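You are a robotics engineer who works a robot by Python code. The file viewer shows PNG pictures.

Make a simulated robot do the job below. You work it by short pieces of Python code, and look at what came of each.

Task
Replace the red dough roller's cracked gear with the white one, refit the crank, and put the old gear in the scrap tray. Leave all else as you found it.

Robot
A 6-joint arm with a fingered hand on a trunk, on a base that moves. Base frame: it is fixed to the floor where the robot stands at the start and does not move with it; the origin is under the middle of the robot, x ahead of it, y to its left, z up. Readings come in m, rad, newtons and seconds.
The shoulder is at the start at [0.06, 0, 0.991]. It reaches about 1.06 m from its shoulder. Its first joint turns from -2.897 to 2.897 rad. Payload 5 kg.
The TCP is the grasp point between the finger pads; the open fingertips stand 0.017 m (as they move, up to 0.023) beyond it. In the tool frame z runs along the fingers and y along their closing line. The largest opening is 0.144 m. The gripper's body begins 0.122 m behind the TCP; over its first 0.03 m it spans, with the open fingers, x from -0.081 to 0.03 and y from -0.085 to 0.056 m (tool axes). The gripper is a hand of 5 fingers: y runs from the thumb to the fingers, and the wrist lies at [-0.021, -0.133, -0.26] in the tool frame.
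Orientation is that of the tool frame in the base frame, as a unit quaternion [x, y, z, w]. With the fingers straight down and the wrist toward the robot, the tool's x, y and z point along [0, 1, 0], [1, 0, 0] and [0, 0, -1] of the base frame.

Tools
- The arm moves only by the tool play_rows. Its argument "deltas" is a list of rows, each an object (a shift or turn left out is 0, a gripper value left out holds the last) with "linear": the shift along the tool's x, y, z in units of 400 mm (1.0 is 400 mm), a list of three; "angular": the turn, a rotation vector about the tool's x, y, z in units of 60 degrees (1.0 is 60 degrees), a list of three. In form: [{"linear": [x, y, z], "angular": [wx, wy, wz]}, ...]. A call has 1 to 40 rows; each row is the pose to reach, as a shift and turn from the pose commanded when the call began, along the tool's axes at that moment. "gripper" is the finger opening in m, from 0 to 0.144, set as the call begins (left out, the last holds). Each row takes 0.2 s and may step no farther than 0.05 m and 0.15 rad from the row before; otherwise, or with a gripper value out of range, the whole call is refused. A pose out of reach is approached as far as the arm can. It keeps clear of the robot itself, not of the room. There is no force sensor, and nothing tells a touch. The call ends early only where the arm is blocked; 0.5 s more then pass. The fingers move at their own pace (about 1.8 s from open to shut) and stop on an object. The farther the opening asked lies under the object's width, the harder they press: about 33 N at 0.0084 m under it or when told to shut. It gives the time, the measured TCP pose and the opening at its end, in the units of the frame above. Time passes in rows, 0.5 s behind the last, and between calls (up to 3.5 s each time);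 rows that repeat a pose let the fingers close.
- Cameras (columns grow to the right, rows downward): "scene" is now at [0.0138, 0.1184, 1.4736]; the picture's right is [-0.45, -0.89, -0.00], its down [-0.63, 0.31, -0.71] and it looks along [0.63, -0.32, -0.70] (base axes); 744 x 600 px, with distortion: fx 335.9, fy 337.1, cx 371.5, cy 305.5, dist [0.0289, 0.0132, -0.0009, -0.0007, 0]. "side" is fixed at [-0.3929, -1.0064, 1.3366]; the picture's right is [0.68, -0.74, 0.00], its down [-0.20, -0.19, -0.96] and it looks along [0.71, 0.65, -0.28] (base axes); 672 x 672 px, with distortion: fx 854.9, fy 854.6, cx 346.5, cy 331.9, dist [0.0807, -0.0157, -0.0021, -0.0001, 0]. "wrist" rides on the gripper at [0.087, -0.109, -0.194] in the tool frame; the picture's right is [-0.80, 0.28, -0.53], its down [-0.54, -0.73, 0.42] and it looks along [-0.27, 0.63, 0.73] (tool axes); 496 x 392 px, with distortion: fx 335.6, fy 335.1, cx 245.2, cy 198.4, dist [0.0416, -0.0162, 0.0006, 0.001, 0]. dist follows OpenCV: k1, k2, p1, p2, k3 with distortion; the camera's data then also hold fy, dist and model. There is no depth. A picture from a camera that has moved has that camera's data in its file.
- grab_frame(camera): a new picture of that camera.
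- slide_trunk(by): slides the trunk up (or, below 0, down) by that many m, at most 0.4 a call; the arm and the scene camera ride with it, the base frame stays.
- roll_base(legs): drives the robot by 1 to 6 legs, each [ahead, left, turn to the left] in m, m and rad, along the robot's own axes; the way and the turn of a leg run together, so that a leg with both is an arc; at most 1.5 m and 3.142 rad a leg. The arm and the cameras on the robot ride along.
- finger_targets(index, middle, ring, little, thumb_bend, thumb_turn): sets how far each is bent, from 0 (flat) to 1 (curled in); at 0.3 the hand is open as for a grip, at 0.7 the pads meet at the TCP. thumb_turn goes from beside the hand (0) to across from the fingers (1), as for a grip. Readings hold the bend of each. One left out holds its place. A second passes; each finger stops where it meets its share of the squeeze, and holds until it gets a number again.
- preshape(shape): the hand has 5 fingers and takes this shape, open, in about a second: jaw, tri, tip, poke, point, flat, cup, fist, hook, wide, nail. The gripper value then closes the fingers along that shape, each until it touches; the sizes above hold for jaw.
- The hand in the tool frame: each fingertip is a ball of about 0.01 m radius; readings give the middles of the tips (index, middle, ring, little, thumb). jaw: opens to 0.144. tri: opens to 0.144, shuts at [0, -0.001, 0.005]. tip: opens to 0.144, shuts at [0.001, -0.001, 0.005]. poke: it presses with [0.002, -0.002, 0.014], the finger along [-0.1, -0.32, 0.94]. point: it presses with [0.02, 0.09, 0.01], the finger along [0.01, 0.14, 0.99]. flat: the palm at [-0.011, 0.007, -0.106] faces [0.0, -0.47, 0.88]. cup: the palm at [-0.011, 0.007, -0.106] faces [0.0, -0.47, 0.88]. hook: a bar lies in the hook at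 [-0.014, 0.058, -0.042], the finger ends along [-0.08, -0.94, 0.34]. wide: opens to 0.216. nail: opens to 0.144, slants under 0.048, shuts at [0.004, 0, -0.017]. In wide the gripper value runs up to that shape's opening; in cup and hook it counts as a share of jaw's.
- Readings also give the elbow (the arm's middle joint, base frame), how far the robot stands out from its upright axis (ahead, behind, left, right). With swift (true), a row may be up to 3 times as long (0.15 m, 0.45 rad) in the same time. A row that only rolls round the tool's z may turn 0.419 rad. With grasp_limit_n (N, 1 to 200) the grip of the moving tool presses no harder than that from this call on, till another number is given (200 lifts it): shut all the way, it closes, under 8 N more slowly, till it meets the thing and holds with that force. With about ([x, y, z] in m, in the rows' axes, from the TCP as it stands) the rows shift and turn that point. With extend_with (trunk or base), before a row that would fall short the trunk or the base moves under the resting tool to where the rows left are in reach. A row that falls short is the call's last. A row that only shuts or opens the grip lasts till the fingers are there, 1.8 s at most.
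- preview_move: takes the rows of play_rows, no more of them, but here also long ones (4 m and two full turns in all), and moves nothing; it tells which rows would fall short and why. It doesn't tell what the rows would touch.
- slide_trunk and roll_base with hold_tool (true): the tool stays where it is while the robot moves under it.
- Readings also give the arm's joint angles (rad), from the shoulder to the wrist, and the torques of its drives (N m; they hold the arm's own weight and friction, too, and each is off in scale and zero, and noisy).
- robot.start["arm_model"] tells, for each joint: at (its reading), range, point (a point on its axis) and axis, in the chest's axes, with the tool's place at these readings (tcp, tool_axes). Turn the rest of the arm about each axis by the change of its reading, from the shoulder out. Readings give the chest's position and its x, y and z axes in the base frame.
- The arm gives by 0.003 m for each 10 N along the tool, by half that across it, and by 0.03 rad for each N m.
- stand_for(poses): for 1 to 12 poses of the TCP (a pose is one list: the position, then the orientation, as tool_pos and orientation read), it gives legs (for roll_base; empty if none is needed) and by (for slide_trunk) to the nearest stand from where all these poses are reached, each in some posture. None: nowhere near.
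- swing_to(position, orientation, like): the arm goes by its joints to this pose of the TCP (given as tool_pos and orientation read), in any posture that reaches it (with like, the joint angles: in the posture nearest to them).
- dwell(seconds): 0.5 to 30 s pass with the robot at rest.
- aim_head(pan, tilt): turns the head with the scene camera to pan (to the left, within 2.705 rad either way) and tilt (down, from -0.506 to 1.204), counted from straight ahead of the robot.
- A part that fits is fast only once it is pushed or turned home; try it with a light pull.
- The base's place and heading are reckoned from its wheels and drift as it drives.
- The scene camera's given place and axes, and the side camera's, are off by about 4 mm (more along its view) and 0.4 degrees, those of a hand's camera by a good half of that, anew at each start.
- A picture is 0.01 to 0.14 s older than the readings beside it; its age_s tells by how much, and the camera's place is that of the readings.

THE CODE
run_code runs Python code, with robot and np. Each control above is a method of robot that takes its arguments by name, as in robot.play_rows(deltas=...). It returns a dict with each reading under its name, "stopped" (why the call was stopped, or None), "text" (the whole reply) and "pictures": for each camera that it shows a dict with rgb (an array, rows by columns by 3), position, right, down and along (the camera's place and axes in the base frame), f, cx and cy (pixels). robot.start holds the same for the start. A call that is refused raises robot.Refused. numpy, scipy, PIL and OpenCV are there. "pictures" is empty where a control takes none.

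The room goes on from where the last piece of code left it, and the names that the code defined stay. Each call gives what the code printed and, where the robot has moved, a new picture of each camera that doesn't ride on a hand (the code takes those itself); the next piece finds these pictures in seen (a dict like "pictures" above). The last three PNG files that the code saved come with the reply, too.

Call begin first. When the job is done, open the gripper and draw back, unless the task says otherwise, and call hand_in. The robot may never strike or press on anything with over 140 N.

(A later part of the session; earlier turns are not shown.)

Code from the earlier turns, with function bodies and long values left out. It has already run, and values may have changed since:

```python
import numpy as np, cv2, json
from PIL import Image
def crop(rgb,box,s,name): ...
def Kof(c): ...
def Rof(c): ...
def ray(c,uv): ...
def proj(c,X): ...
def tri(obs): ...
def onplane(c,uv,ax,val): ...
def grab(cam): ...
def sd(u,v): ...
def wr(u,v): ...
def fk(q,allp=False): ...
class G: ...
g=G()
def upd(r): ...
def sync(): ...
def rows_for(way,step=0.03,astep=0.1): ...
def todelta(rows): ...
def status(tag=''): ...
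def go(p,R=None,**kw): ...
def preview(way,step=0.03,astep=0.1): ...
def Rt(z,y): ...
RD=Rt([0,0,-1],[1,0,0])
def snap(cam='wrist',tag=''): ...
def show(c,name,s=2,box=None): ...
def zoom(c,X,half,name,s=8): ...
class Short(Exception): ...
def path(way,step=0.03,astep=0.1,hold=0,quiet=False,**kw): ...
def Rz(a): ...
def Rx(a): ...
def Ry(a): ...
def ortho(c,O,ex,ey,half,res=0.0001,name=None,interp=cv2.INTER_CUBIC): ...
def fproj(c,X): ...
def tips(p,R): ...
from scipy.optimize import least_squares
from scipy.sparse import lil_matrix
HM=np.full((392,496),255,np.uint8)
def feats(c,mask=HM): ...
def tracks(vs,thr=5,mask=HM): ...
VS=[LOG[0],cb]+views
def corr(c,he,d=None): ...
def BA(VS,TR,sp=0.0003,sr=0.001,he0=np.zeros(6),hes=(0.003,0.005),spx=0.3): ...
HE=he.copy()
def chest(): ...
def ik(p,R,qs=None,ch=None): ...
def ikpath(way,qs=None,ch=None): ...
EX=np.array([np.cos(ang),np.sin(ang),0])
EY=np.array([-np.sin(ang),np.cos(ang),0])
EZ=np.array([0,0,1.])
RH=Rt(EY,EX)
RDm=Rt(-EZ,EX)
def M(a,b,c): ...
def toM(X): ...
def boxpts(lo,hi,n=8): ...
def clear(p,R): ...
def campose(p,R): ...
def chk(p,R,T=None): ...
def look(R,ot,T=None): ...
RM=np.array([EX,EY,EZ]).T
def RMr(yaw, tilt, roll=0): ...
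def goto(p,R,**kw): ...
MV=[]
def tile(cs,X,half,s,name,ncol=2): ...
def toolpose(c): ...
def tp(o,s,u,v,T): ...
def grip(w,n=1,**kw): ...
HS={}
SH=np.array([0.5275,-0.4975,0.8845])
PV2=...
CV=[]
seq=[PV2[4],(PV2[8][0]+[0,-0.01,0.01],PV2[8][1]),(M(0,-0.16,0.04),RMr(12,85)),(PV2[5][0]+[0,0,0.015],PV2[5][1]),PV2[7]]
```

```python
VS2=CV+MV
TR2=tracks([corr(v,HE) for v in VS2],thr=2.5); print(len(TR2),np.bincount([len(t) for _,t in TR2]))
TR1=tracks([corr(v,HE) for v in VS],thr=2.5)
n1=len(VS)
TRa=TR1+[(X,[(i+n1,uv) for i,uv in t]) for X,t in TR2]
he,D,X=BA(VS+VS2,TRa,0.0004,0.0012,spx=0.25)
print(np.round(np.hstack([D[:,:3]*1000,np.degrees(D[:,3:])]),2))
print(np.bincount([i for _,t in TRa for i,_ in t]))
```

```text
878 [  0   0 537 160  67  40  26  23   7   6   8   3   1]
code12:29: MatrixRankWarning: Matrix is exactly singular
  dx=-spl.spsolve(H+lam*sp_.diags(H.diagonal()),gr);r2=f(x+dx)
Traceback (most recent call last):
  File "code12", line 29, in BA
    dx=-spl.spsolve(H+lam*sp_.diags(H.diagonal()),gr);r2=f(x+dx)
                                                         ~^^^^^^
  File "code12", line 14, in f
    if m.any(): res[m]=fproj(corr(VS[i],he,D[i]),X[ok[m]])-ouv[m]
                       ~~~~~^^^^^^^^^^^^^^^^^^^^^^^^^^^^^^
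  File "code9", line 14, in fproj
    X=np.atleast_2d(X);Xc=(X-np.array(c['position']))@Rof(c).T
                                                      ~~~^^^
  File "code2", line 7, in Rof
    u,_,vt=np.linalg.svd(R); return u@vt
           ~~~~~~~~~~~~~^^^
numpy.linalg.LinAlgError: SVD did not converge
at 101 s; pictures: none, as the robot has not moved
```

```python
import scipy.sparse as sp_, scipy.sparse.linalg as spl
from scipy.optimize._numdiff import approx_derivative,group_columns
def BA(VS,TR,sp=0.0003,sr=0.001,he0=np.zeros(6),hes=(0.003,0.005),spx=0.3,its=15):
    def base(X,t):
        d=np.array([X-VS[i]['position'] for i,_ in t]);d/=np.linalg.norm(d,axis=1,keepdims=True);return np.degrees(np.arccos(np.clip((d@d.T).min(),-1,1)))
    TR=[(X,t) for X,t in TR if base(X,t)>4 and np.linalg.norm(X-VS[t[0][0]]['position'])<1.3]
    nv=len(VS);obs=[(i,k,uv) for k,(_,t) in enumerate(TR) for i,uv in t]
    oi=np.array([o[0] for o in obs]);ok=np.array([o[1] for o in obs]);ouv=np.array([o[2] for o in obs])
    x=np.concatenate([HE,np.zeros(6*nv),np.concatenate([X for X,_ in TR])]);W=np.ones((len(obs),1))
    def rp(x):
        he=x[:6];D=x[6:6+6*nv].reshape(nv,6);X=x[6+6*nv:].reshape(-1,3);res=np.zeros((len(obs),2))
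        for i in range(nv):
            m=oi==i
            if m.any(): res[m]=fproj(corr(VS[i],he,D[i]),X[ok[m]])-ouv[m]
        return res
    def f(x):
        D=x[6:6+6*nv].reshape(nv,6)
        return np.concatenate([(rp(x)*W/spx).ravel(),(D/np.array([sp]*3+[sr]*3)).ravel(),(x[:6]-he0)/np.array([hes[0]]*3+[hes[1]]*3)])
    S=lil_matrix((2*len(obs)+6*nv+6,len(x)),dtype=int)
    for n,(i,k,_) in enumerate(obs):
        S[2*n:2*n+2,:6]=1;S[2*n:2*n+2,6+6*i:12+6*i]=1;S[2*n:2*n+2,6+6*nv+3*k:9+6*nv+3*k]=1
    for n in range(6*nv): S[2*len(obs)+n,6+n]=1
    for n in range(6): S[2*len(obs)+6*nv+n,n]=1
    S=S.tocsr();grp=group_columns(S)
    for it in range(its):
        n=np.linalg.norm(rp(x),axis=1,keepdims=True);W=1/np.sqrt(1+(n/(1.5*spx*max(1,4-it)))**2)
        r=f(x);J=approx_derivative(f,x,method='2-point',abs_step=1e-7,sparsity=(S,grp)).tocsc();H=(J.T@J+100*sp_.eye(len(x))).tocsc()
        lu=spl.splu(H);x=x-lu.solve(J.T@r)
    he=x[:6];D=x[6:6+6*nv].reshape(nv,6)
    cov=np.array([lu.solve(np.eye(len(x),1,-k).ravel())[k] for k in range(6)])
    print('cost',r@r,'n',len(r),'med px',np.median(n))
    print('he mm',he[:3]*1000,'deg',np.degrees(he[3:]),'sd',np.sqrt(cov[:3])*1000,np.degrees(np.sqrt(cov[3:])))
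    print('D rms mm',D[:,:3].std(0)*1000,'deg',np.degrees(D[:,3:].std(0)))
    return he,D,x[6+6*nv:].reshape(-1,3)
he,D,X=BA(VS+VS2,TRa,0.0004,0.0012,spx=0.25)
print(np.round(np.hstack([D[:,:3]*1000,np.degrees(D[:,3:])]),2))
print(np.bincount([i for _,t in TRa for i,_ in t]))
```

```text
cost 1534.369175372651 n 6536 med px 0.12298829524363261
he mm [-0.5534 -3.5462  0.0675] deg [-0.0575  0.0641  0.232 ] sd [0.3346 0.3745 0.55  ] [0.0385 0.0367 0.0395]
D rms mm [0.3459 0.262  0.3615] deg [0.0569 0.0515 0.0462]
[[ 0.    0.06  0.13 -0.06 -0.02  0.01]
 [-0.23  0.24 -0.17 -0.04  0.04  0.09]
 [-0.13 -0.18  0.37  0.07  0.02 -0.02]
 [-0.03 -0.06 -0.35  0.07  0.03 -0.09]
 [-0.31 -0.06 -0.04 -0.06 -0.11 -0.03]
 [-0.32  0.19  0.25 -0.06 -0.01  0.04]
 [ 0.75 -0.19 -0.14 -0.07  0.06  0.05]
 [ 0.27 -0.01 -0.05  0.07  0.07 -0.02]
 [ 0.38 -0.29 -0.37  0.02 -0.05  0.07]
 [ 0.57  0.42 -0.9   0.03  0.01  0.05]
 [-0.53  0.24  0.62 -0.01 -0.03  0.01]
 [-0.04 -0.02  0.6  -0.13 -0.05 -0.05]
 [ 0.   -0.56  0.29  0.01  0.05 -0.02]
 [-0.01  0.43  0.17 -0.01 -0.04 -0.03]
 [ 0.06 -0.13 -0.02 -0.03 -0.08 -0.05]
 [ 0.01  0.36 -0.44 -0.    0.01  0.03]
 [ 0.36  0.1  -0.03  0.05  0.07  0.02]
 [-0.05 -0.07  0.28  0.   -0.03 -0.04]
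 [-0.95 -0.16  0.08  0.05  0.08  0.02]
 [ 0.15  0.15 -0.4   0.08  0.01 -0.02]
 [ 0.07  0.11 -0.18  0.03 -0.08  0.06]
 [ 0.12  0.02  0.54 -0.08  0.03 -0.07]
 [-0.12 -0.6  -0.23  0.06  0.01  0.01]]
[ 54 189 210  69  44 116  15 139 296 244 281 321 293  15  94 136 175 136
  16   8 199 251 109]
at 101 s; pictures: none, as the robot has not moved
```

```python
HE=he.copy()
MVc=[corr(v,HE,D[n1+len(CV)+i]) for i,v in enumerate(MV)]
from scipy.ndimage import map_coordinates,gaussian_filter
def perp(d):
    a=np.cross(d,[0,0,1.]) if abs(d[2])<0.9 else np.cross(d,[1.,0,0]);a/=np.linalg.norm(a);return a,np.cross(d,a)
def hit(prim,o,Dv):
    # smallest ray parameter of entry for rays o+t*Dv
    if prim[0]=='cyl':
        _,a,b,r=prim[:4];L=np.linalg.norm(b-a);d=(b-a)/L;oo=o-a;oz=oo@d;dz=Dv@d;op=oo-oz*d;dp=Dv-np.outer(dz,d)
        A=(dp*dp).sum(1);B=dp@op;C=op@op-r*r;disc=B*B-A*C;ok=disc>0;s=np.sqrt(np.maximum(disc,0));t0=(-B-s)/A;t1=(-B+s)/A
        u0=(0-oz)/dz;u1=(L-oz)/dz;lo=np.maximum(t0,np.minimum(u0,u1));hi=np.minimum(t1,np.maximum(u0,u1))
        return np.where(ok&(hi>lo)&(lo>0),lo,np.inf)
    _,cc,Rb,h=prim[:4];oo=Rb.T@(o-cc);dd=Dv@Rb;u0=(-h-oo)/dd;u1=(h-oo)/dd;lo=np.minimum(u0,u1).max(1);hi=np.maximum(u0,u1).min(1)
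    return np.where((hi>lo)&(lo>0),lo,np.inf)
def contour(prim,o,n=36):
    Ps=[];Ts=[];Ks=[]
    if prim[0]=='cyl':
        _,a,b,r=prim[:4];d=(b-a)/np.linalg.norm(b-a);e1,e2=perp(d);th=np.linspace(0,2*np.pi,n,endpoint=False)
        rad=np.outer(np.cos(th),e1)+np.outer(np.sin(th),e2);tan=np.cross(d,rad)
        for k,cc in (('a',a),('b',b)): Ps.append(cc+r*rad);Ts.append(tan);Ks+=[k]*n
        w=(o-a)-((o-a)@d)*d;L=np.linalg.norm(w);w/=L;s=np.cross(d,w);ca=min(r/L,0.999);sa=np.sqrt(1-ca*ca);t=np.linspace(0.08,0.92,14)
        for sg in(1,-1): Ps.append(a+np.outer(t,b-a)+r*(ca*w+sg*sa*s));Ts.append(np.tile(d,(len(t),1)));Ks+=['s']*len(t)
    else:
        _,cc,Rb,h=prim[:4];i=int(np.argmax(h));j,k=[m for m in range(3) if m!=i];t=np.linspace(-0.9,0.9,14)
        for sj in(1,-1):
            for sk in(1,-1): Ps.append(cc+np.outer(t*h[i],Rb[:,i])+sj*h[j]*Rb[:,j]+sk*h[k]*Rb[:,k]);Ts.append(np.tile(Rb[:,i],(len(t),1)));Ks+=['s']*len(t)
    return np.vstack(Ps),np.vstack(Ts),np.array(Ks)
def contours(prims,c,vis=True,allk=False):
    o=np.array(c['position']);Ps=[];Ts=[];use=[]
    for pr in prims:
        P_,T_,K_=contour(pr,o);Ps.append(P_);Ts.append(T_);use.append(np.array([allk or k in pr[4] for k in K_]))
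    P_=np.vstack(Ps);T_=np.vstack(Ts);use=np.concatenate(use)
    if vis:
        Dv=P_-o;L=np.linalg.norm(Dv,axis=1);Dv/=L[:,None]
        for pr in prims: use&=hit(pr,o,Dv)>L-0.0012
    return P_,T_,use
def overlay(c,prims,X,half,s,allk=True,pts=None):
    u,v=fproj(c,X)[0];h,w_=c['rgb'].shape[:2];x0=int(np.clip(u-half,0,w_-2*half));y0=int(np.clip(v-half,0,h-2*half))
    im=np.array(Image.fromarray(c['rgb'][y0:y0+2*half,x0:x0+2*half]).resize((2*half*s,2*half*s),Image.LANCZOS))
    if c.get('gamma'): im=(255*(im/255.)**c['gamma']).astype(np.uint8)
    if prims:
        P_,T_,use=contours(prims,c,allk=allk)
        for a,b in (fproj(c,P_[use])-[x0,y0]+0.5)*s-0.5: cv2.circle(im,(int(round(a*16)),int(round(b*16))),20,(0,255,0),-1,cv2.LINE_AA,4)
    if pts is not None:
        for a,b in (fproj(c,pts)-[x0,y0]+0.5)*s-0.5: cv2.circle(im,(int(round(a*16)),int(round(b*16))),28,(0,255,255),-1,cv2.LINE_AA,4)
    return im
def mosaic(ts,name,ncol):
    ts=list(ts)
    while len(ts)%ncol: ts.append(ts[0]*0)
    Image.fromarray(np.vstack([np.hstack(ts[i:i+ncol]) for i in range(0,len(ts),ncol)])).save(name)
def edges(c,prims,rng,mask=None,thr=4):
    P_,T_,use=contours(prims,c);uv=fproj(c,P_);t=fproj(c,P_+1e-4*T_)-uv;t/=np.linalg.norm(t,axis=1,keepdims=True)+1e-12;nrm=np.stack([-t[:,1],t[:,0]],1)
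    h,w_=c['rgb'].shape[:2];use&=(uv[:,0]>4)&(uv[:,0]<w_-5)&(uv[:,1]>5)&(uv[:,1]<h-5)
    if mask is not None: use[use]&=mask[uv[use,1].astype(int),uv[use,0].astype(int)]>0
    idx=np.where(use)[0];s=np.arange(-rng-0.5,rng+0.51,0.125)
    if 'f32' not in c: c['f32']=[gaussian_filter(c['rgb'][...,k].astype(float),0.4) for k in range(3)]
    pr=0
    for dt in(-0.7,0,0.7):
        Q=uv[idx,None]+s[None,:,None]*nrm[idx,None]+dt*t[idx,None]
        pr=pr+np.stack([map_coordinates(ch,[Q[...,1],Q[...,0]],order=3,prefilter=False) for ch in c['f32']],-1)/3
    gr=np.linalg.norm(pr[:,8:]-pr[:,:-8],axis=-1);sc=s[4:-4];k=(gr*np.exp(-0.5*(sc/(rng))**2)).argmax(1)
    for _ in range(6):
        ar=np.arange(len(k));k=np.where(gr[ar,np.minimum(k+1,len(sc)-1)]>gr[ar,k],k+1,np.where(gr[ar,np.maximum(k-1,0)]>gr[ar,k],k-1,k))
    gm=gr[np.arange(len(k)),k];ok=(gm>thr)&(k>0)&(k<len(sc)-1)
    return idx[ok],(uv[idx]+sc[k][:,None]*nrm[idx])[ok],nrm[idx][ok],np.minimum(1,gm[ok]/15)
def fit(model,par,sig,cs,rngs=(3,2,1.5,1.2,1.0),masks=None,verbose=True):
    keys=list(sig);x0=np.array([par[k] for k in keys]);sg=np.array([sig[k] for k in keys]);z=np.zeros(len(keys))
    mk=lambda z:{**par,**dict(zip(keys,x0+z*sg))}
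    for rng in rngs:
        Es=[edges(c,model(mk(z),c),rng,None if masks is None else masks[i]) for i,c in enumerate(cs)]
        def f(z):
            out=[]
            for c,(idx,q,n,w) in zip(cs,Es):
                P_,_,_=contours(model(mk(z),c),c,vis=False,allk=True);out.append(((fproj(c,P_[idx])-q)*n).sum(1)*w/0.4)
            return np.concatenate(out+[z])
        s=least_squares(f,z,loss='soft_l1',max_nfev=8,diff_step=None);z=s.x
    sd=np.sqrt(np.diag(np.linalg.inv(s.jac.T@s.jac)))*sg;p=mk(z)
    if verbose: print({k:(round(p[k],4),round(d,4)) for k,d in zip(keys,sd.tolist())},'n',[len(e[0]) for e in Es],'med px',round(np.median(np.abs(s.fun[:-len(z)]))*0.4,2))
    return {k:float(v) for k,v in p.items()}
def mframe(p):
    return np.array([p['x'],p['y'],p['z']]),Rz(p['yaw'])@Rx(p['pitch'])
def crankprims(A,Rm,p):  # A: centre of hub's open end; Rm: columns ex, ey (inward), ez (against the arm)
    ex,ey,ez=Rm.T
    return [('cyl',A,A-ey*p['hl'],p['hr'],'bs'),
     ('box',A-ey*(p['a0']+p['at']/2)-ez*(p['R']+0.007)/2,Rm,np.array([p['aw']/2,p['at']/2,(p['R']+0.007)/2]),'s'),
     ('cyl',A-ey*(p['a0']+p['at'])-ez*p['R'],A-ey*p['he']-ez*p['R'],p['hdr'],'s')]
def mmodel(p,c=None):
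    A,Rm=mframe(p);ex,ey,ez=Rm.T;U=A+ez*p['cd']+ex*p['cx']
    return crankprims(A,Rm@Ry(p['ca']),p)+[('cyl',U,U-ey*p['cl'],p['cr'],'abs'),('cyl',U+ey*p['gt'],U,p['gr'],''),('cyl',A+ey*p['gt'],A,p['gr'],'')]
MP=dict(x=0.5275,y=-0.4975,z=0.8845,yaw=-9,pitch=0,hl=0.041,hr=0.0095,a0=0.031,at=0.005,aw=0.014,R=0.065,he=0.09,hdr=0.009,cd=0.04,cx=0,cl=0.019,cr=0.012,gt=0.012,gr=0.021,ca=0)
use=[0,1,2,3,5,6,7,8,9]
MP=fit(mmodel,MP,dict(x=.005,y=.005,z=.005,yaw=2,pitch=0.5,hl=.003,hr=.001,a0=.003,at=.002,aw=.003,R=.005,hdr=.001,cd=.002,cx=.001,cl=.003,cr=.002,ca=3),[MVc[i] for i in use],rngs=(4,3,2,1.5,1.2),masks=[HM]*9)
mosaic([overlay(MVc[i],mmodel(MP),M(0,-0.03,-0.005),72,3) for i in use],'a.png',3)
```

```text
{'x': (np.float64(0.5281), 0.0001), 'y': (np.float64(-0.4993), 0.0001), 'z': (np.float64(0.8837), 0.0001), 'yaw': (np.float64(-10.0788), 0.0936), 'pitch': (np.float64(-0.1234), 0.129), 'hl': (np.float64(0.0391), 0.0001), 'hr': (np.float64(0.0109), 0.0), 'a0': (np.float64(0.0266), 0.0002), 'at': (np.float64(0.0069), 0.0001), 'aw': (np.float64(0.0138), 0.0001), 'R': (np.float64(0.0651), 0.0002), 'hdr': (np.float64(0.0105), 0.0), 'cd': (np.float64(0.0396), 0.0001), 'cx': (np.float64(-0.0001), 0.0001), 'cl': (np.float64(0.0167), 0.0001), 'cr': (np.float64(0.0121), 0.0), 'ca': (np.float64(-0.5562), 0.0734)} n [132, 182, 185, 158, 128, 179, 141, 155, 176] med px 0.26
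at 101 s; pictures: a.png
```

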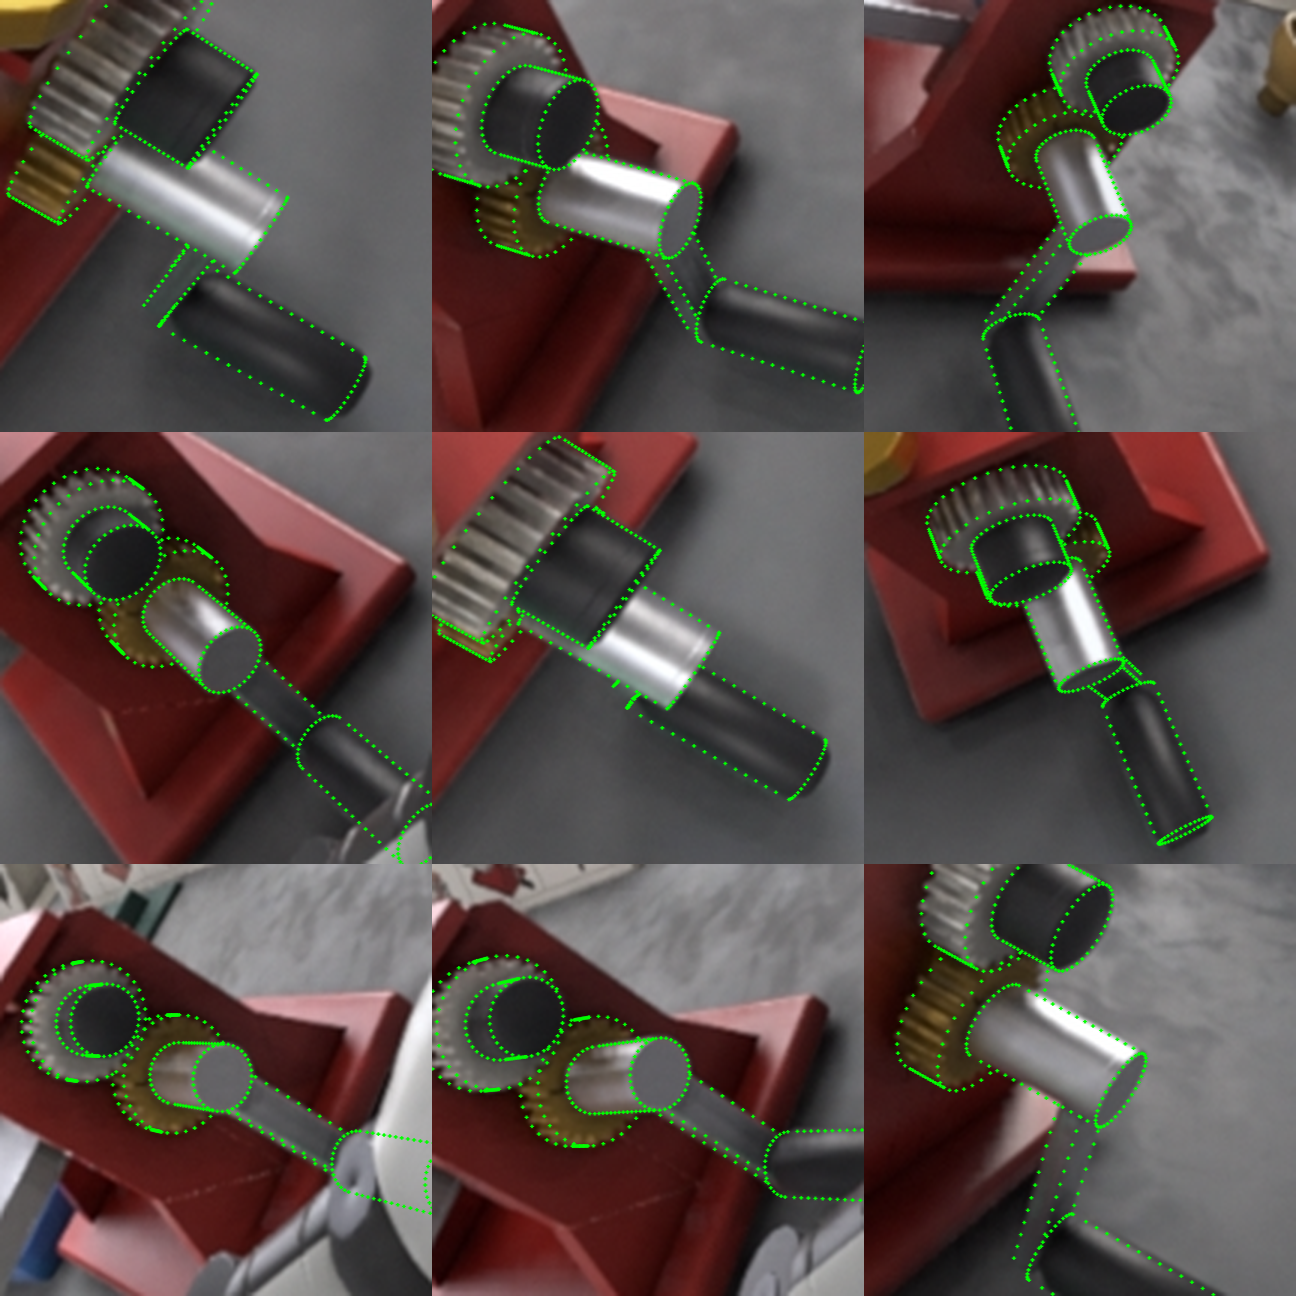

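```python
CVc=[corr(v,HE,D[n1+i]) for i,v in enumerate(CV)]
def setframe(p):
    global SH,EX,EY,RM,RDm,RH
    SH=np.array([p['x'],p['y'],p['z']]);RM=Rz(p['yaw']);EX,EY=RM[:,0],RM[:,1];RDm=Rt(-EZ,EX);RH=Rt(EY,EX)
setframe(MP)
ts=[]
for c in [CVc[0],MVc[4],CVc[3],MVc[1]]:
    im=ortho(c,M(0,0.1,0.072),-EY,EX,0.15,0.0005)
    for k in range(-2,3): cv2.line(im,(0,300+k*50),(599,300+k*50),(0,255,0),1) if k else None
    ts.append(im)
mosaic(ts,'a.png',2)
```

```text
at 101 s; pictures: a.png
```

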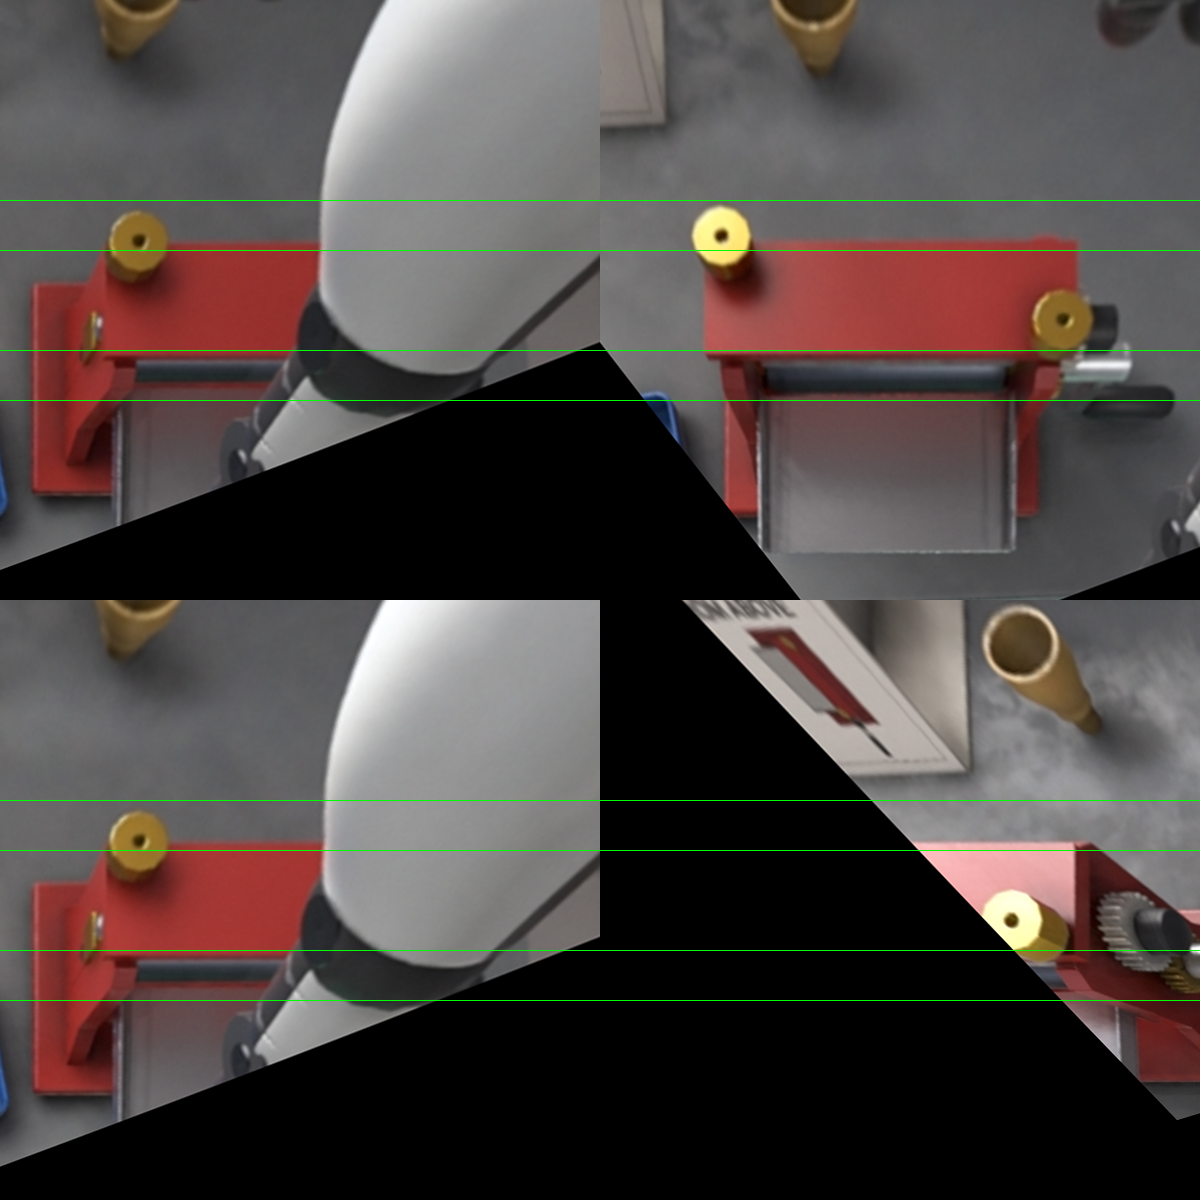

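```python
Xb=X[(np.abs(X[:,2]-0.80)<0.006)&(X[:,1]<-0.3)]; print(len(Xb),np.percentile(Xb[:,2],[25,50,75]))
go(M(-0.01,-0.14,0.10),RMr(0,15)); go(M(-0.01,-0.10,0.22),RMr(0,0))
r=upd(robot.roll_base(legs=[[0.02,0.145,0.0]])); sync(); print(r['text'])
upd(robot.aim_head(pan=-0.1,tilt=0.85))
NV=[snap(tag='n')]; show(NV[0],'a.png')
```

```text
18 [0.7974 0.7982 0.8   ]
 t 102.7 p [ 0.4928 -0.6361  0.9835] err mm [-0.9 -0.7 -0.2] rot deg [ 0.18  0.03 -0.23] gap 0.1415 stopped None
 t 104.8 p [ 0.5022 -0.5963  1.1034] err mm [ 1.5 -0.3 -0.3] rot deg [-0.09 -0.07 -0.38] gap 0.1415 stopped None
clock: 106.5
tool_pos: [0.543, -0.4562, 1.103]
orientation: [0.768, 0.64, 0.0, 0.001]
finger_gap: 0.1415
shape: jaw
bend: [0.31, 0.3, 0.3, 0.3, 0.31, 0.97]
fingertips: [[0.0089, 0.0809, 0.0041], [-0.0154, 0.0812, 0.0055], [-0.0394, 0.0832, 0.001], [-0.0617, 0.0797, -0.026], [-0.0005, -0.0827, 0.0033]]
joint angles: [0.269, -0.082, 0.0, 1.707, -0.094, 1.04, -0.586]
joint torques: [-0.68, -18.71, 0.27, -18.23, 0.79, -1.88, 0.22]
elbow: [0.0286, -0.2864, 1.3472]
trunk travel left (down, up): [-0.4, 0.19]
robot x, y, heading: [-0.036, -0.2754, -0.147]
stands out: [0.709, 0.319, 0.319, 0.319]
chest position: [-0.0382, -0.2741, 0.9908]
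chest axes: [[0.989, -0.1479, -0.0007], [0.1479, 0.989, -0.0002], [0.0007, 0.0001, 1.0]]
head pan, tilt: [-0.15, 0.6]
at 108 s; pictures: scene, side, a.png
```

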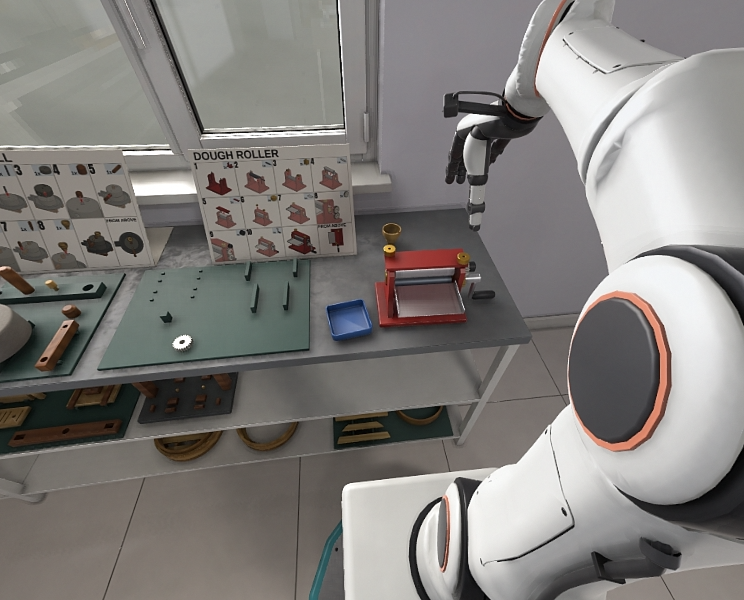

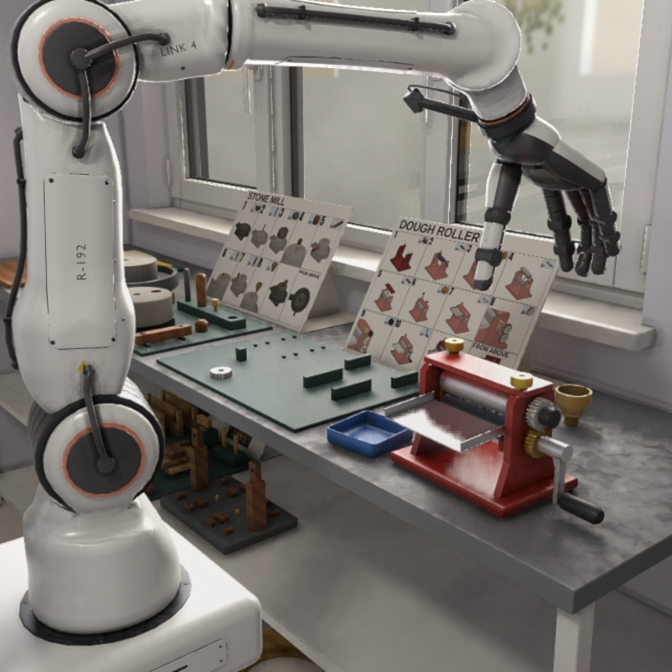

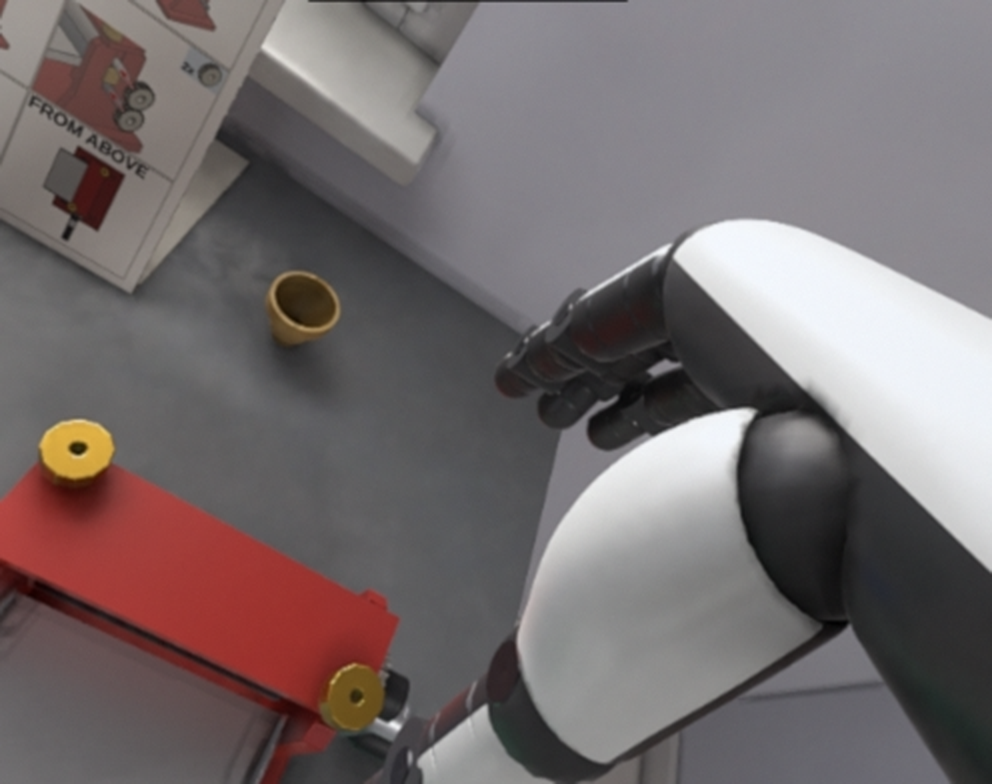

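```python
W1=[(np.array([0.53,-0.27,1.10]),RDm),(np.array([0.56,-0.05,1.0]),Rz(15)@RD),(np.array([0.60,0.12,0.91]),Rz(20)@RD),(np.array([0.62,0.20,0.91]),Rz(50)@RD),(np.array([0.55,0.17,0.91]),Rz(-15)@RD),(np.array([0.58,0.13,0.92]),Rz(30)@Ry(15)@RD)]
ikpath(W1)
BV=[]
for p,R in W1:
    go(p,R,hold=1); BV.append(snap(tag='b'))
mosaic([b['rgb'] for b in BV],'a.png',3)
```

```text
[ 0.53 -0.27  1.1 ] q [-0.19 -0.22  0.    1.84 -0.44  1.03  0.  ] e 0.0000  min|q6| 1.01 elbow [-0.02 -0.28  1.34] wrist [ 0.4  -0.27  1.36]
[ 0.56 -0.05  1.  ] q [-0.55  0.02  0.    1.84 -0.33  0.74  0.04] e 0.0000  min|q6| 0.74 elbow [ 0.07 -0.26  1.34] wrist [ 0.44 -0.11  1.26]
[0.6  0.12 0.91] q [-0.78  0.42  0.    1.57 -0.49  0.65  0.34] e 0.0000  min|q6| 0.65 elbow [ 0.17 -0.18  1.3 ] wrist [0.48 0.05 1.17]
[0.62 0.2  0.91] q [-0.75  0.63  0.    1.24  0.06  0.77 -0.62] e 0.0000  min|q6| 0.63 elbow [ 0.22 -0.15  1.25] wrist [0.55 0.08 1.17]
[0.55 0.17 0.91] q [-1.02  0.53  0.    1.4  -1.02  1.2   1.11] e 0.0000  min|q6| 0.68 elbow [ 0.16 -0.12  1.28] wrist [0.42 0.18 1.17]
[0.58 0.13 0.92] q [-0.76  0.57  0.    1.25 -0.34  1.1  -0.19] e 0.0000  min|q6| 1.01 elbow [ 0.2  -0.15  1.27] wrist [0.54 0.08 1.21]
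 t 109.7 p [ 0.5272 -0.2697  1.1021] err mm [-2.8  0.3  2.1] rot deg [-0.09 -0.07 -0.31] gap 0.1415 stopped None
 t 112.6 p [ 0.5591 -0.0491  1.0015] err mm [-0.9  0.9  1.5] rot deg [-0.14 -0.18  0.02] gap 0.1415 stopped None
 t 114.6 p [0.5979 0.1219 0.911 ] err mm [-2.1  1.9  1. ] rot deg [-0.09  0.07  0.2 ] gap 0.1415 stopped None
 t 116.3 p [0.62   0.199  0.9111] err mm [ 0.  -1.   1.1] rot deg [-0.15 -0.07  0.12] gap 0.1415 stopped None
 t 119.2 p [0.5503 0.17   0.9121] err mm [0.3 0.  2.1] rot deg [-0.02 -0.16 -0.11] gap 0.1415 stopped None
 t 121.5 p [0.58   0.1303 0.9222] err mm [0.  0.3 2.2] rot deg [0.06 0.09 0.18] gap 0.1415 stopped None
at 122 s; pictures: scene, side, a.png
```

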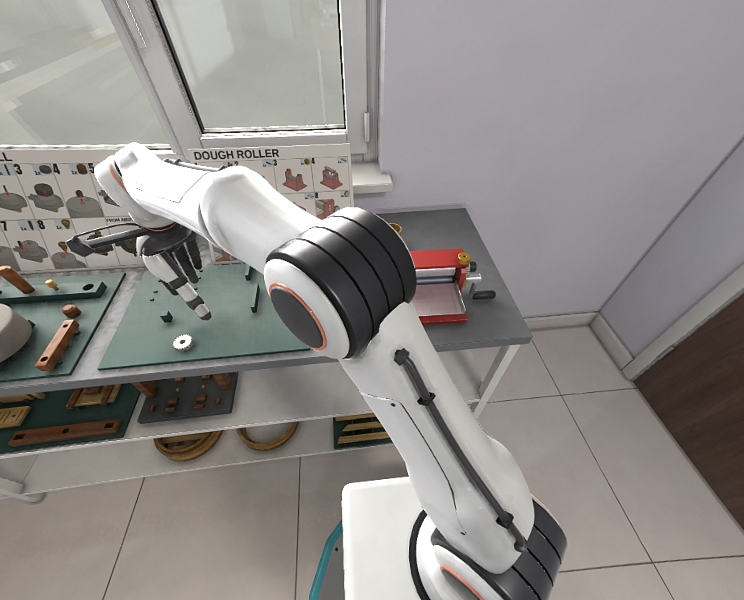

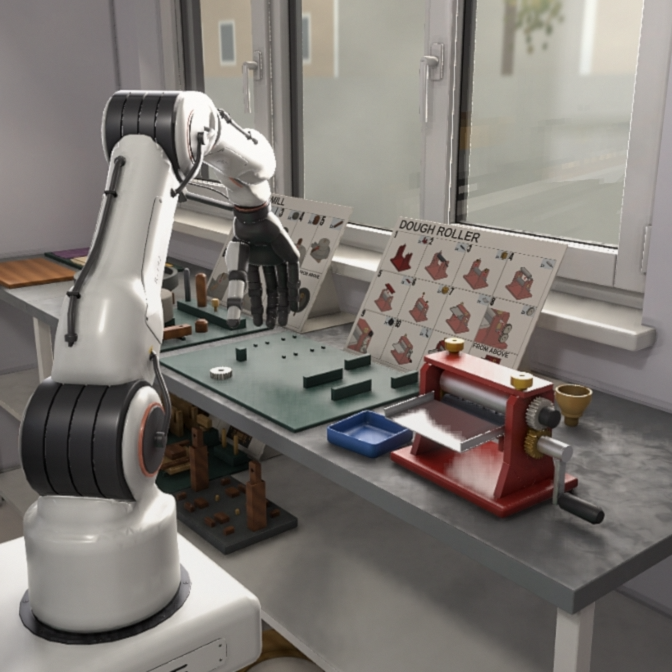

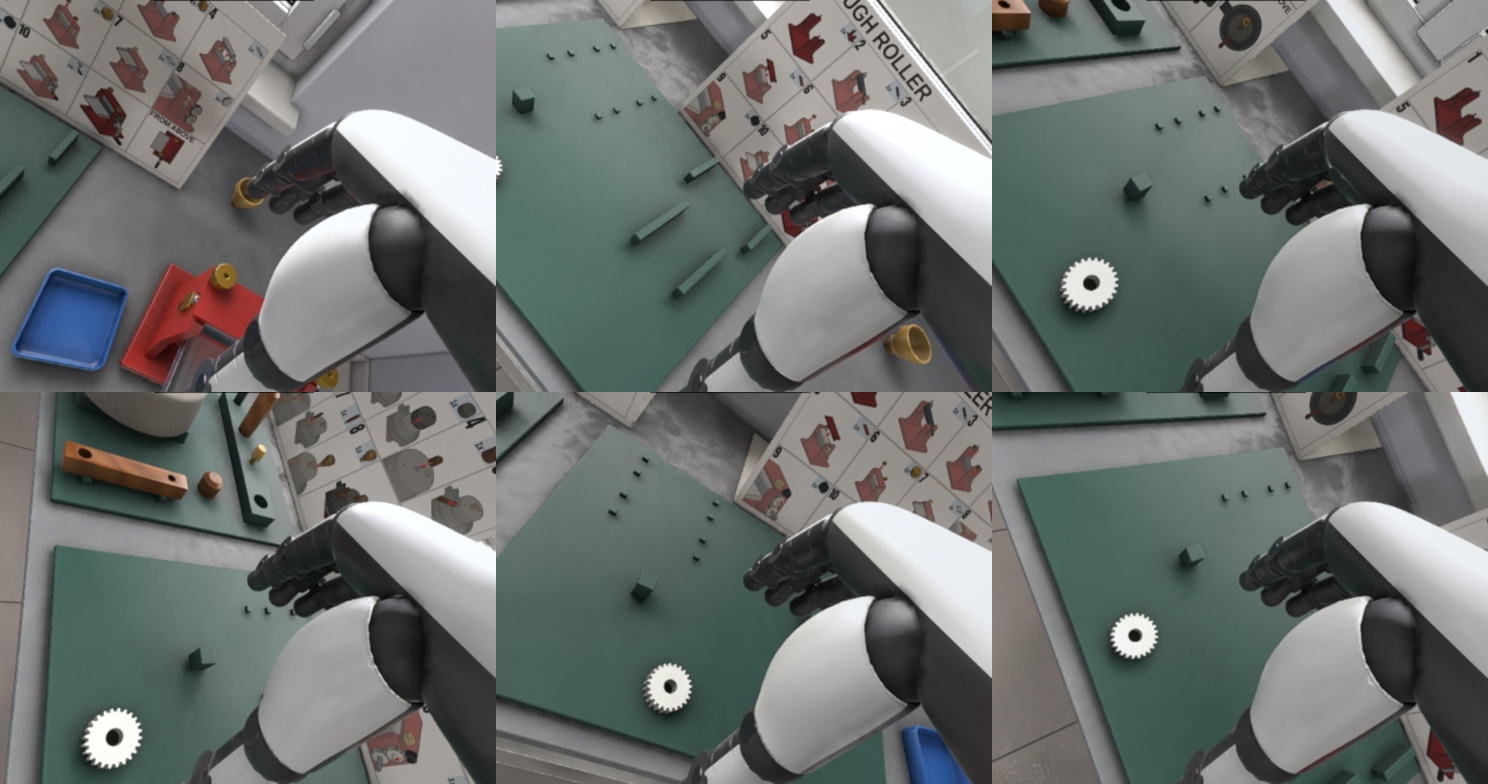

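```python
_hit,_contour=hit,contour
NT=26
def hit(prim,o,Dv):
    if prim[0]=='gear': return _hit(('cyl',prim[1],prim[2],prim[3]),o,Dv)
    if prim[0]=='ring': return np.full(len(Dv),np.inf)
    return _hit(prim,o,Dv)
def contour(prim,o,n=36):
    if prim[0]=='ring':
        _,cc,d,r=prim[:4];P_,T_,K_=_contour(('cyl',cc,cc+d*0.01,r),o,n);return P_[:n],T_[:n],K_[:n]
    if prim[0]=='gear':
        _,a,b,rr,fl,rt,ph,e1=prim;d=(b-a)/np.linalg.norm(b-a);e2=np.cross(d,e1);th=np.arange(NT*6)*2*np.pi/NT/6
        def F(th):
            r=(rr+rt)/2+(rt-rr)/2*np.cos(NT*th);return r[:,None]*(np.outer(np.cos(th+ph),e1)+np.outer(np.sin(th+ph),e2))
        P_=F(th);T_=F(th+1e-4)-P_;T_/=np.linalg.norm(T_,axis=1,keepdims=True)
        return np.vstack([a+P_,b+P_]),np.vstack([T_,T_]),np.array(['a']*len(th)+['b']*len(th))
    return _contour(prim,o,n)
def toothphase(c,C,e1,e2,r=0.0197,ths=None):
    th=np.linspace(0,2*np.pi,NT*16,endpoint=False) if ths is None else ths;v=0
    for dr in(-0.0006,0,0.0006):
        uv=fproj(c,C+(r+dr)*(np.outer(np.cos(th),e1)+np.outer(np.sin(th),e2)));v=v+map_coordinates(c['rgb'].astype(float).mean(2),[uv[:,1],uv[:,0]],order=3)/3
    v=v-gaussian_filter(v,12,mode='nearest');z=(v*np.exp(1j*NT*th)).mean();return np.degrees(np.angle(z)/NT),abs(z)
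BVc=[corr(v,HE) for v in BV]
X0,e=tri([(BVc[2],(1091-992,282)),(BVc[3],(114,737-392)),(BVc[4],(670-496,686-392)),(BVc[5],(1135-992,635-392))]);print(X0,e)
ex1=np.array([1.,0,0]);ey1=np.array([0,1.,0])
print([np.round(toothphase(c,X0,ex1,ey1),1) for c in BVc[2:]])
def gmodel(p,c=None):
    C=np.array([p['x'],p['y'],p['z']]);return [('gear',C-EZ*p['t'],C,p['rr'],'b',p['rt'],np.radians(p['ph']),ex1),('ring',C,EZ,p['rb'],'a')]
GP=dict(x=X0[0],y=X0[1],z=X0[2],t=0.012,rr=0.0185,rt=0.021,rb=0.006,ph=toothphase(BVc[5],X0,ex1,ey1)[0])
GP=fit(gmodel,GP,dict(x=.003,y=.003,z=.003,rr=.001,rt=.001,rb=.001,ph=2),BVc[2:],rngs=(1.5,1.2,1,1))
X1,e=tri([(BVc[2],(1140-992,180)),(BVc[3],(204,657-392)),(BVc[4],(647-496,580-392)),(BVc[5],(1193-992,551-392))]);print(X1,e)
def bmodel(p,c=None):
    Rb=Rz(p['yaw']);C=np.array([p['x'],p['y'],p['z']-p['h']/2]);h=np.array([p['w']/2,p['w']/2,p['h']/2])
    return [('box3',C,Rb,h,'s')]
_c2=contour;_h2=hit
def contour(prim,o,n=36):
    if prim[0]=='box3':
        _,cc,Rb,h=prim[:4];Ps=[];Ts=[];t=np.linspace(-0.8,0.8,8)
        for i in range(3):
            j,k=[m for m in range(3) if m!=i]
            for sj in(1,-1):
                for sk in(1,-1): Ps.append(cc+np.outer(t*h[i],Rb[:,i])+sj*h[j]*Rb[:,j]+sk*h[k]*Rb[:,k]);Ts.append(np.tile(Rb[:,i],(len(t),1)))
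        return np.vstack(Ps),np.vstack(Ts),np.array(['s']*96)
    return _c2(prim,o,n)
BP=fit(bmodel,dict(x=X1[0],y=X1[1],z=X1[2],w=0.015,h=0.026,yaw=-9),dict(x=.003,y=.003,z=.003,w=.002,h=.003,yaw=3),BVc[2:],rngs=(2.5,2,1.5,1.2))
mosaic([overlay(c,gmodel(GP),X0,38,5) for c in BVc[2:]]+[overlay(c,bmodel(BP),X1-[0,0,.012],38,5) for c in BVc[2:]],'a.png',4)
```

```text
[0.554  0.1827 0.8215] [[1.1, 0.7], [1.0, -1.5], [-0.1, 0.2], [-1.0, 0.4]]
[array([5.9, 3.7]), array([0., 7.]), array([5.3, 1.3]), array([-3. ,  5.8])]
{'x': (np.float64(0.5543), 0.0001), 'y': (np.float64(0.1827), 0.0), 'z': (np.float64(0.8215), 0.0002), 'rr': (np.float64(0.0189), 0.0001), 'rt': (np.float64(0.0205), 0.0001), 'rb': (np.float64(0.0058), 0.0), 'ph': (np.float64(-2.3633), 0.1627)} n [84, 86, 112, 114] med px 0.42
[0.6387 0.2279 0.8351] [[0.3, 1.8], [2.4, -3.5], [-0.2, 1.0], [-0.5, 1.3]]
{'x': (np.float64(0.6408), 0.0002), 'y': (np.float64(0.227), 0.0001), 'z': (np.float64(0.8347), 0.0003), 'w': (np.float64(0.0153), 0.0001), 'h': (np.float64(0.026), 0.0003), 'yaw': (np.float64(-6.9021), 0.5673)} n [59, 53, 61, 63] med px 0.27
at 122 s; pictures: a.png
```

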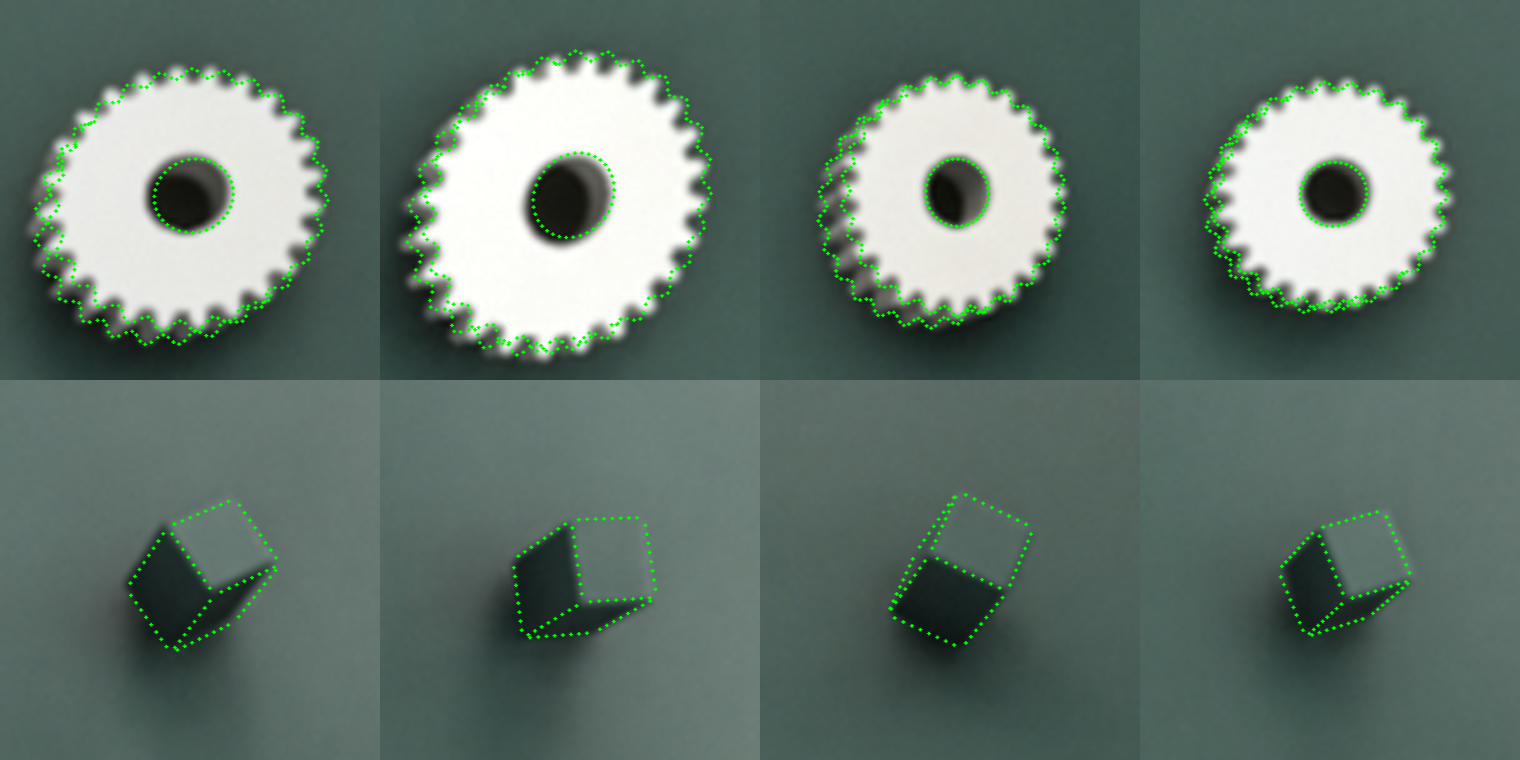

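```python
def rmodel(p,c=None):
    C=np.array([p['x'],p['y'],p['z']]);return [('ring',C,EZ,p['rb'],'a')]
for c in BVc[2:]:
    q=fit(rmodel,dict(x=GP['x'],y=GP['y'],z=0.821,rb=.006),dict(x=.003,y=.003,rb=.001),[c],rngs=(2,1.5,1.2),verbose=False)
    C=np.array([q['x'],q['y'],q['z']]);th=np.linspace(0,2*np.pi,512,endpoint=False);out=[]
    for r_ in (0.0175,0.0185,0.0195,0.0205,0.0215):
        uv=fproj(c,C+r_*(np.outer(np.cos(th),ex1)+np.outer(np.sin(th),ey1)));v=map_coordinates(c['rgb'].astype(float).mean(2),[uv[:,1],uv[:,0]],order=3)
        F=np.fft.rfft(v)/512;k=15+np.abs(F[15:40]).argmax();out.append((int(k),round(abs(F[k]),1),round(np.degrees(-np.angle(F[k]))/k,1),int(v.mean())))
    print(np.round(C,4),round(q['rb'],5),[tuple(float(a) for a in o) for o in out])
```

```text
[0.554  0.1835 0.821 ] 0.006 [(24.0, 8.6, -3.1, 217.0), (24.0, 30.8, -3.1, 175.0), (24.0, 36.0, -3.1, 144.0), (24.0, 20.6, -3.0, 105.0), (27.0, 4.5, 4.9, 71.0)]
[0.5535 0.1822 0.821 ] 0.00602 [(24.0, 9.4, -3.2, 236.0), (24.0, 36.4, -3.2, 186.0), (24.0, 41.4, -3.2, 152.0), (24.0, 23.5, -3.2, 104.0), (26.0, 5.0, -2.6, 68.0)]
[0.5546 0.1824 0.821 ] 0.00592 [(24.0, 9.1, -3.0, 216.0), (24.0, 27.5, -3.1, 178.0), (24.0, 33.1, -3.1, 144.0), (24.0, 19.3, -3.1, 104.0), (27.0, 2.9, -2.6, 72.0)]
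[0.555  0.1827 0.821 ] 0.00584 [(24.0, 9.7, -3.2, 224.0), (24.0, 28.7, -3.2, 182.0), (24.0, 35.3, -3.2, 146.0), (24.0, 22.5, -3.2, 103.0), (24.0, 4.7, -3.2, 69.0)]
at 122 s; pictures: none, as the robot has not moved
```

```python
NT=24
GP=fit(gmodel,{**GP,'ph':-3.15,'rr':0.018,'rt':0.021},dict(x=.003,y=.003,z=.003,rr=.001,rt=.001,rb=.001,ph=2),BVc[2:],rngs=(1.5,1.2,1,1))
path([([0.55,0.05,1.05],Rz(15)@RD),([0.53,-0.27,1.12],RDm),(M(-0.01,-0.12,0.22),RDm)])
PV3=[look(RMr(0,0),[0.12,0.0,0.04]),look(RMr(15,15,-25),[0.11,0.02,0.07]),look(RMr(0,40),[0.07,0.0,0.11]),(M(0,-0.125,0.035),RMr(5,75))]
for p,R in PV3: chk(p,R)
ikpath(PV3)
NV=[]
for p,R in PV3:
    go(p,R,hold=1); NV.append(snap(tag='n'))
NVc=[corr(v,HE) for v in NV]
mosaic([overlay(c,mmodel(MP),M(0,-0.03,-0.005),80,4) for c in NVc],'a.png',2)
```

```text
{'x': (np.float64(0.5543), 0.0001), 'y': (np.float64(0.1828), 0.0), 'z': (np.float64(0.8218), 0.0001), 'rr': (np.float64(0.0181), 0.0), 'rt': (np.float64(0.0204), 0.0), 'rb': (np.float64(0.0058), 0.0), 'ph': (np.float64(-3.0844), 0.1023)} n [124, 72, 179, 177] med px 0.31
 t 128.4 p [ 0.4955 -0.6177  1.1051] err mm [-1.7 -2.   1.4] rot deg [0.26 0.22 0.26] gap 0.1415 stopped None
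[ 0.507 -0.617  0.924] {'bench': 0.104, 'mach': 0.086, 'hub': 0.041, 'handle': 0.079, 'board': 0.302, 'wall': 0.277, 'funnel': 0.238} uv [ 68. 200.] cam rel [-0.109 -0.034  0.233]
[ 0.491 -0.623  0.908] {'bench': 0.046, 'mach': 0.078, 'hub': 0.041, 'handle': 0.065, 'board': 0.305, 'wall': 0.276, 'funnel': 0.257} uv [ 90. 205.] cam rel [-0.202 -0.127  0.171]
[ 0.506 -0.622  0.923] {'bench': 0.061, 'mach': 0.088, 'hub': 0.043, 'handle': 0.072, 'board': 0.304, 'wall': 0.277, 'funnel': 0.245} uv [110. 265.] cam rel [-0.109 -0.182  0.243]
[ 0.506 -0.622  0.919] {'bench': 0.032, 'mach': 0.093, 'hub': 0.054, 'handle': 0.03, 'board': 0.308, 'wall': 0.26, 'funnel': 0.252} uv [176. 296.] cam rel [-0.094 -0.298  0.168]
[ 0.507 -0.617  0.924] q [ 0.61  0.17  0.    1.87  0.41  0.74 -1.18] e 0.0000  min|q6| 0.74 elbow [ 0.09 -0.35  1.33] wrist [ 0.37 -0.62  1.18]
[ 0.491 -0.623  0.908] q [ 0.9   0.34  0.    1.94  1.02  1.24 -2.2 ] e 0.0000  min|q6| 0.83 elbow [ 0.1  -0.42  1.31] wrist [ 0.27 -0.71  1.08]
[ 0.506 -0.622  0.923] q [ 0.85  0.53  0.    1.55  0.57  1.47 -1.44] e 0.0000  min|q6| 1.27 elbow [ 0.14 -0.46  1.27] wrist [ 0.34 -0.78  1.11]
[ 0.506 -0.622  0.919] q [ 0.91  0.94  0.    1.23  0.51  2.1  -1.53] e 0.0000  min|q6| 1.63 elbow [ 0.17 -0.55  1.17] wrist [ 0.35 -0.87  0.97]
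 t 130.5 p [ 0.5073 -0.617   0.9213] err mm [ 0.2  0.5 -2.4] rot deg [0.26 0.22 0.26] gap 0.1415 stopped None
 t 132.3 p [ 0.4901 -0.6238  0.9081] err mm [-0.8 -0.4 -0.3] rot deg [ 0.26 -0.02 -0.1 ] gap 0.1415 stopped None
 t 134.7 p [ 0.5069 -0.6228  0.9234] err mm [ 0.6 -1.1  0.4] rot deg [ 0.   -0.08 -0.14] gap 0.1415 stopped None
 t 136.5 p [ 0.5071 -0.6228  0.9175] err mm [ 0.9 -0.4 -1.2] rot deg [ 0.05 -0.09  0.01] gap 0.1415 stopped None
at 137 s; pictures: scene, side, a.png
```

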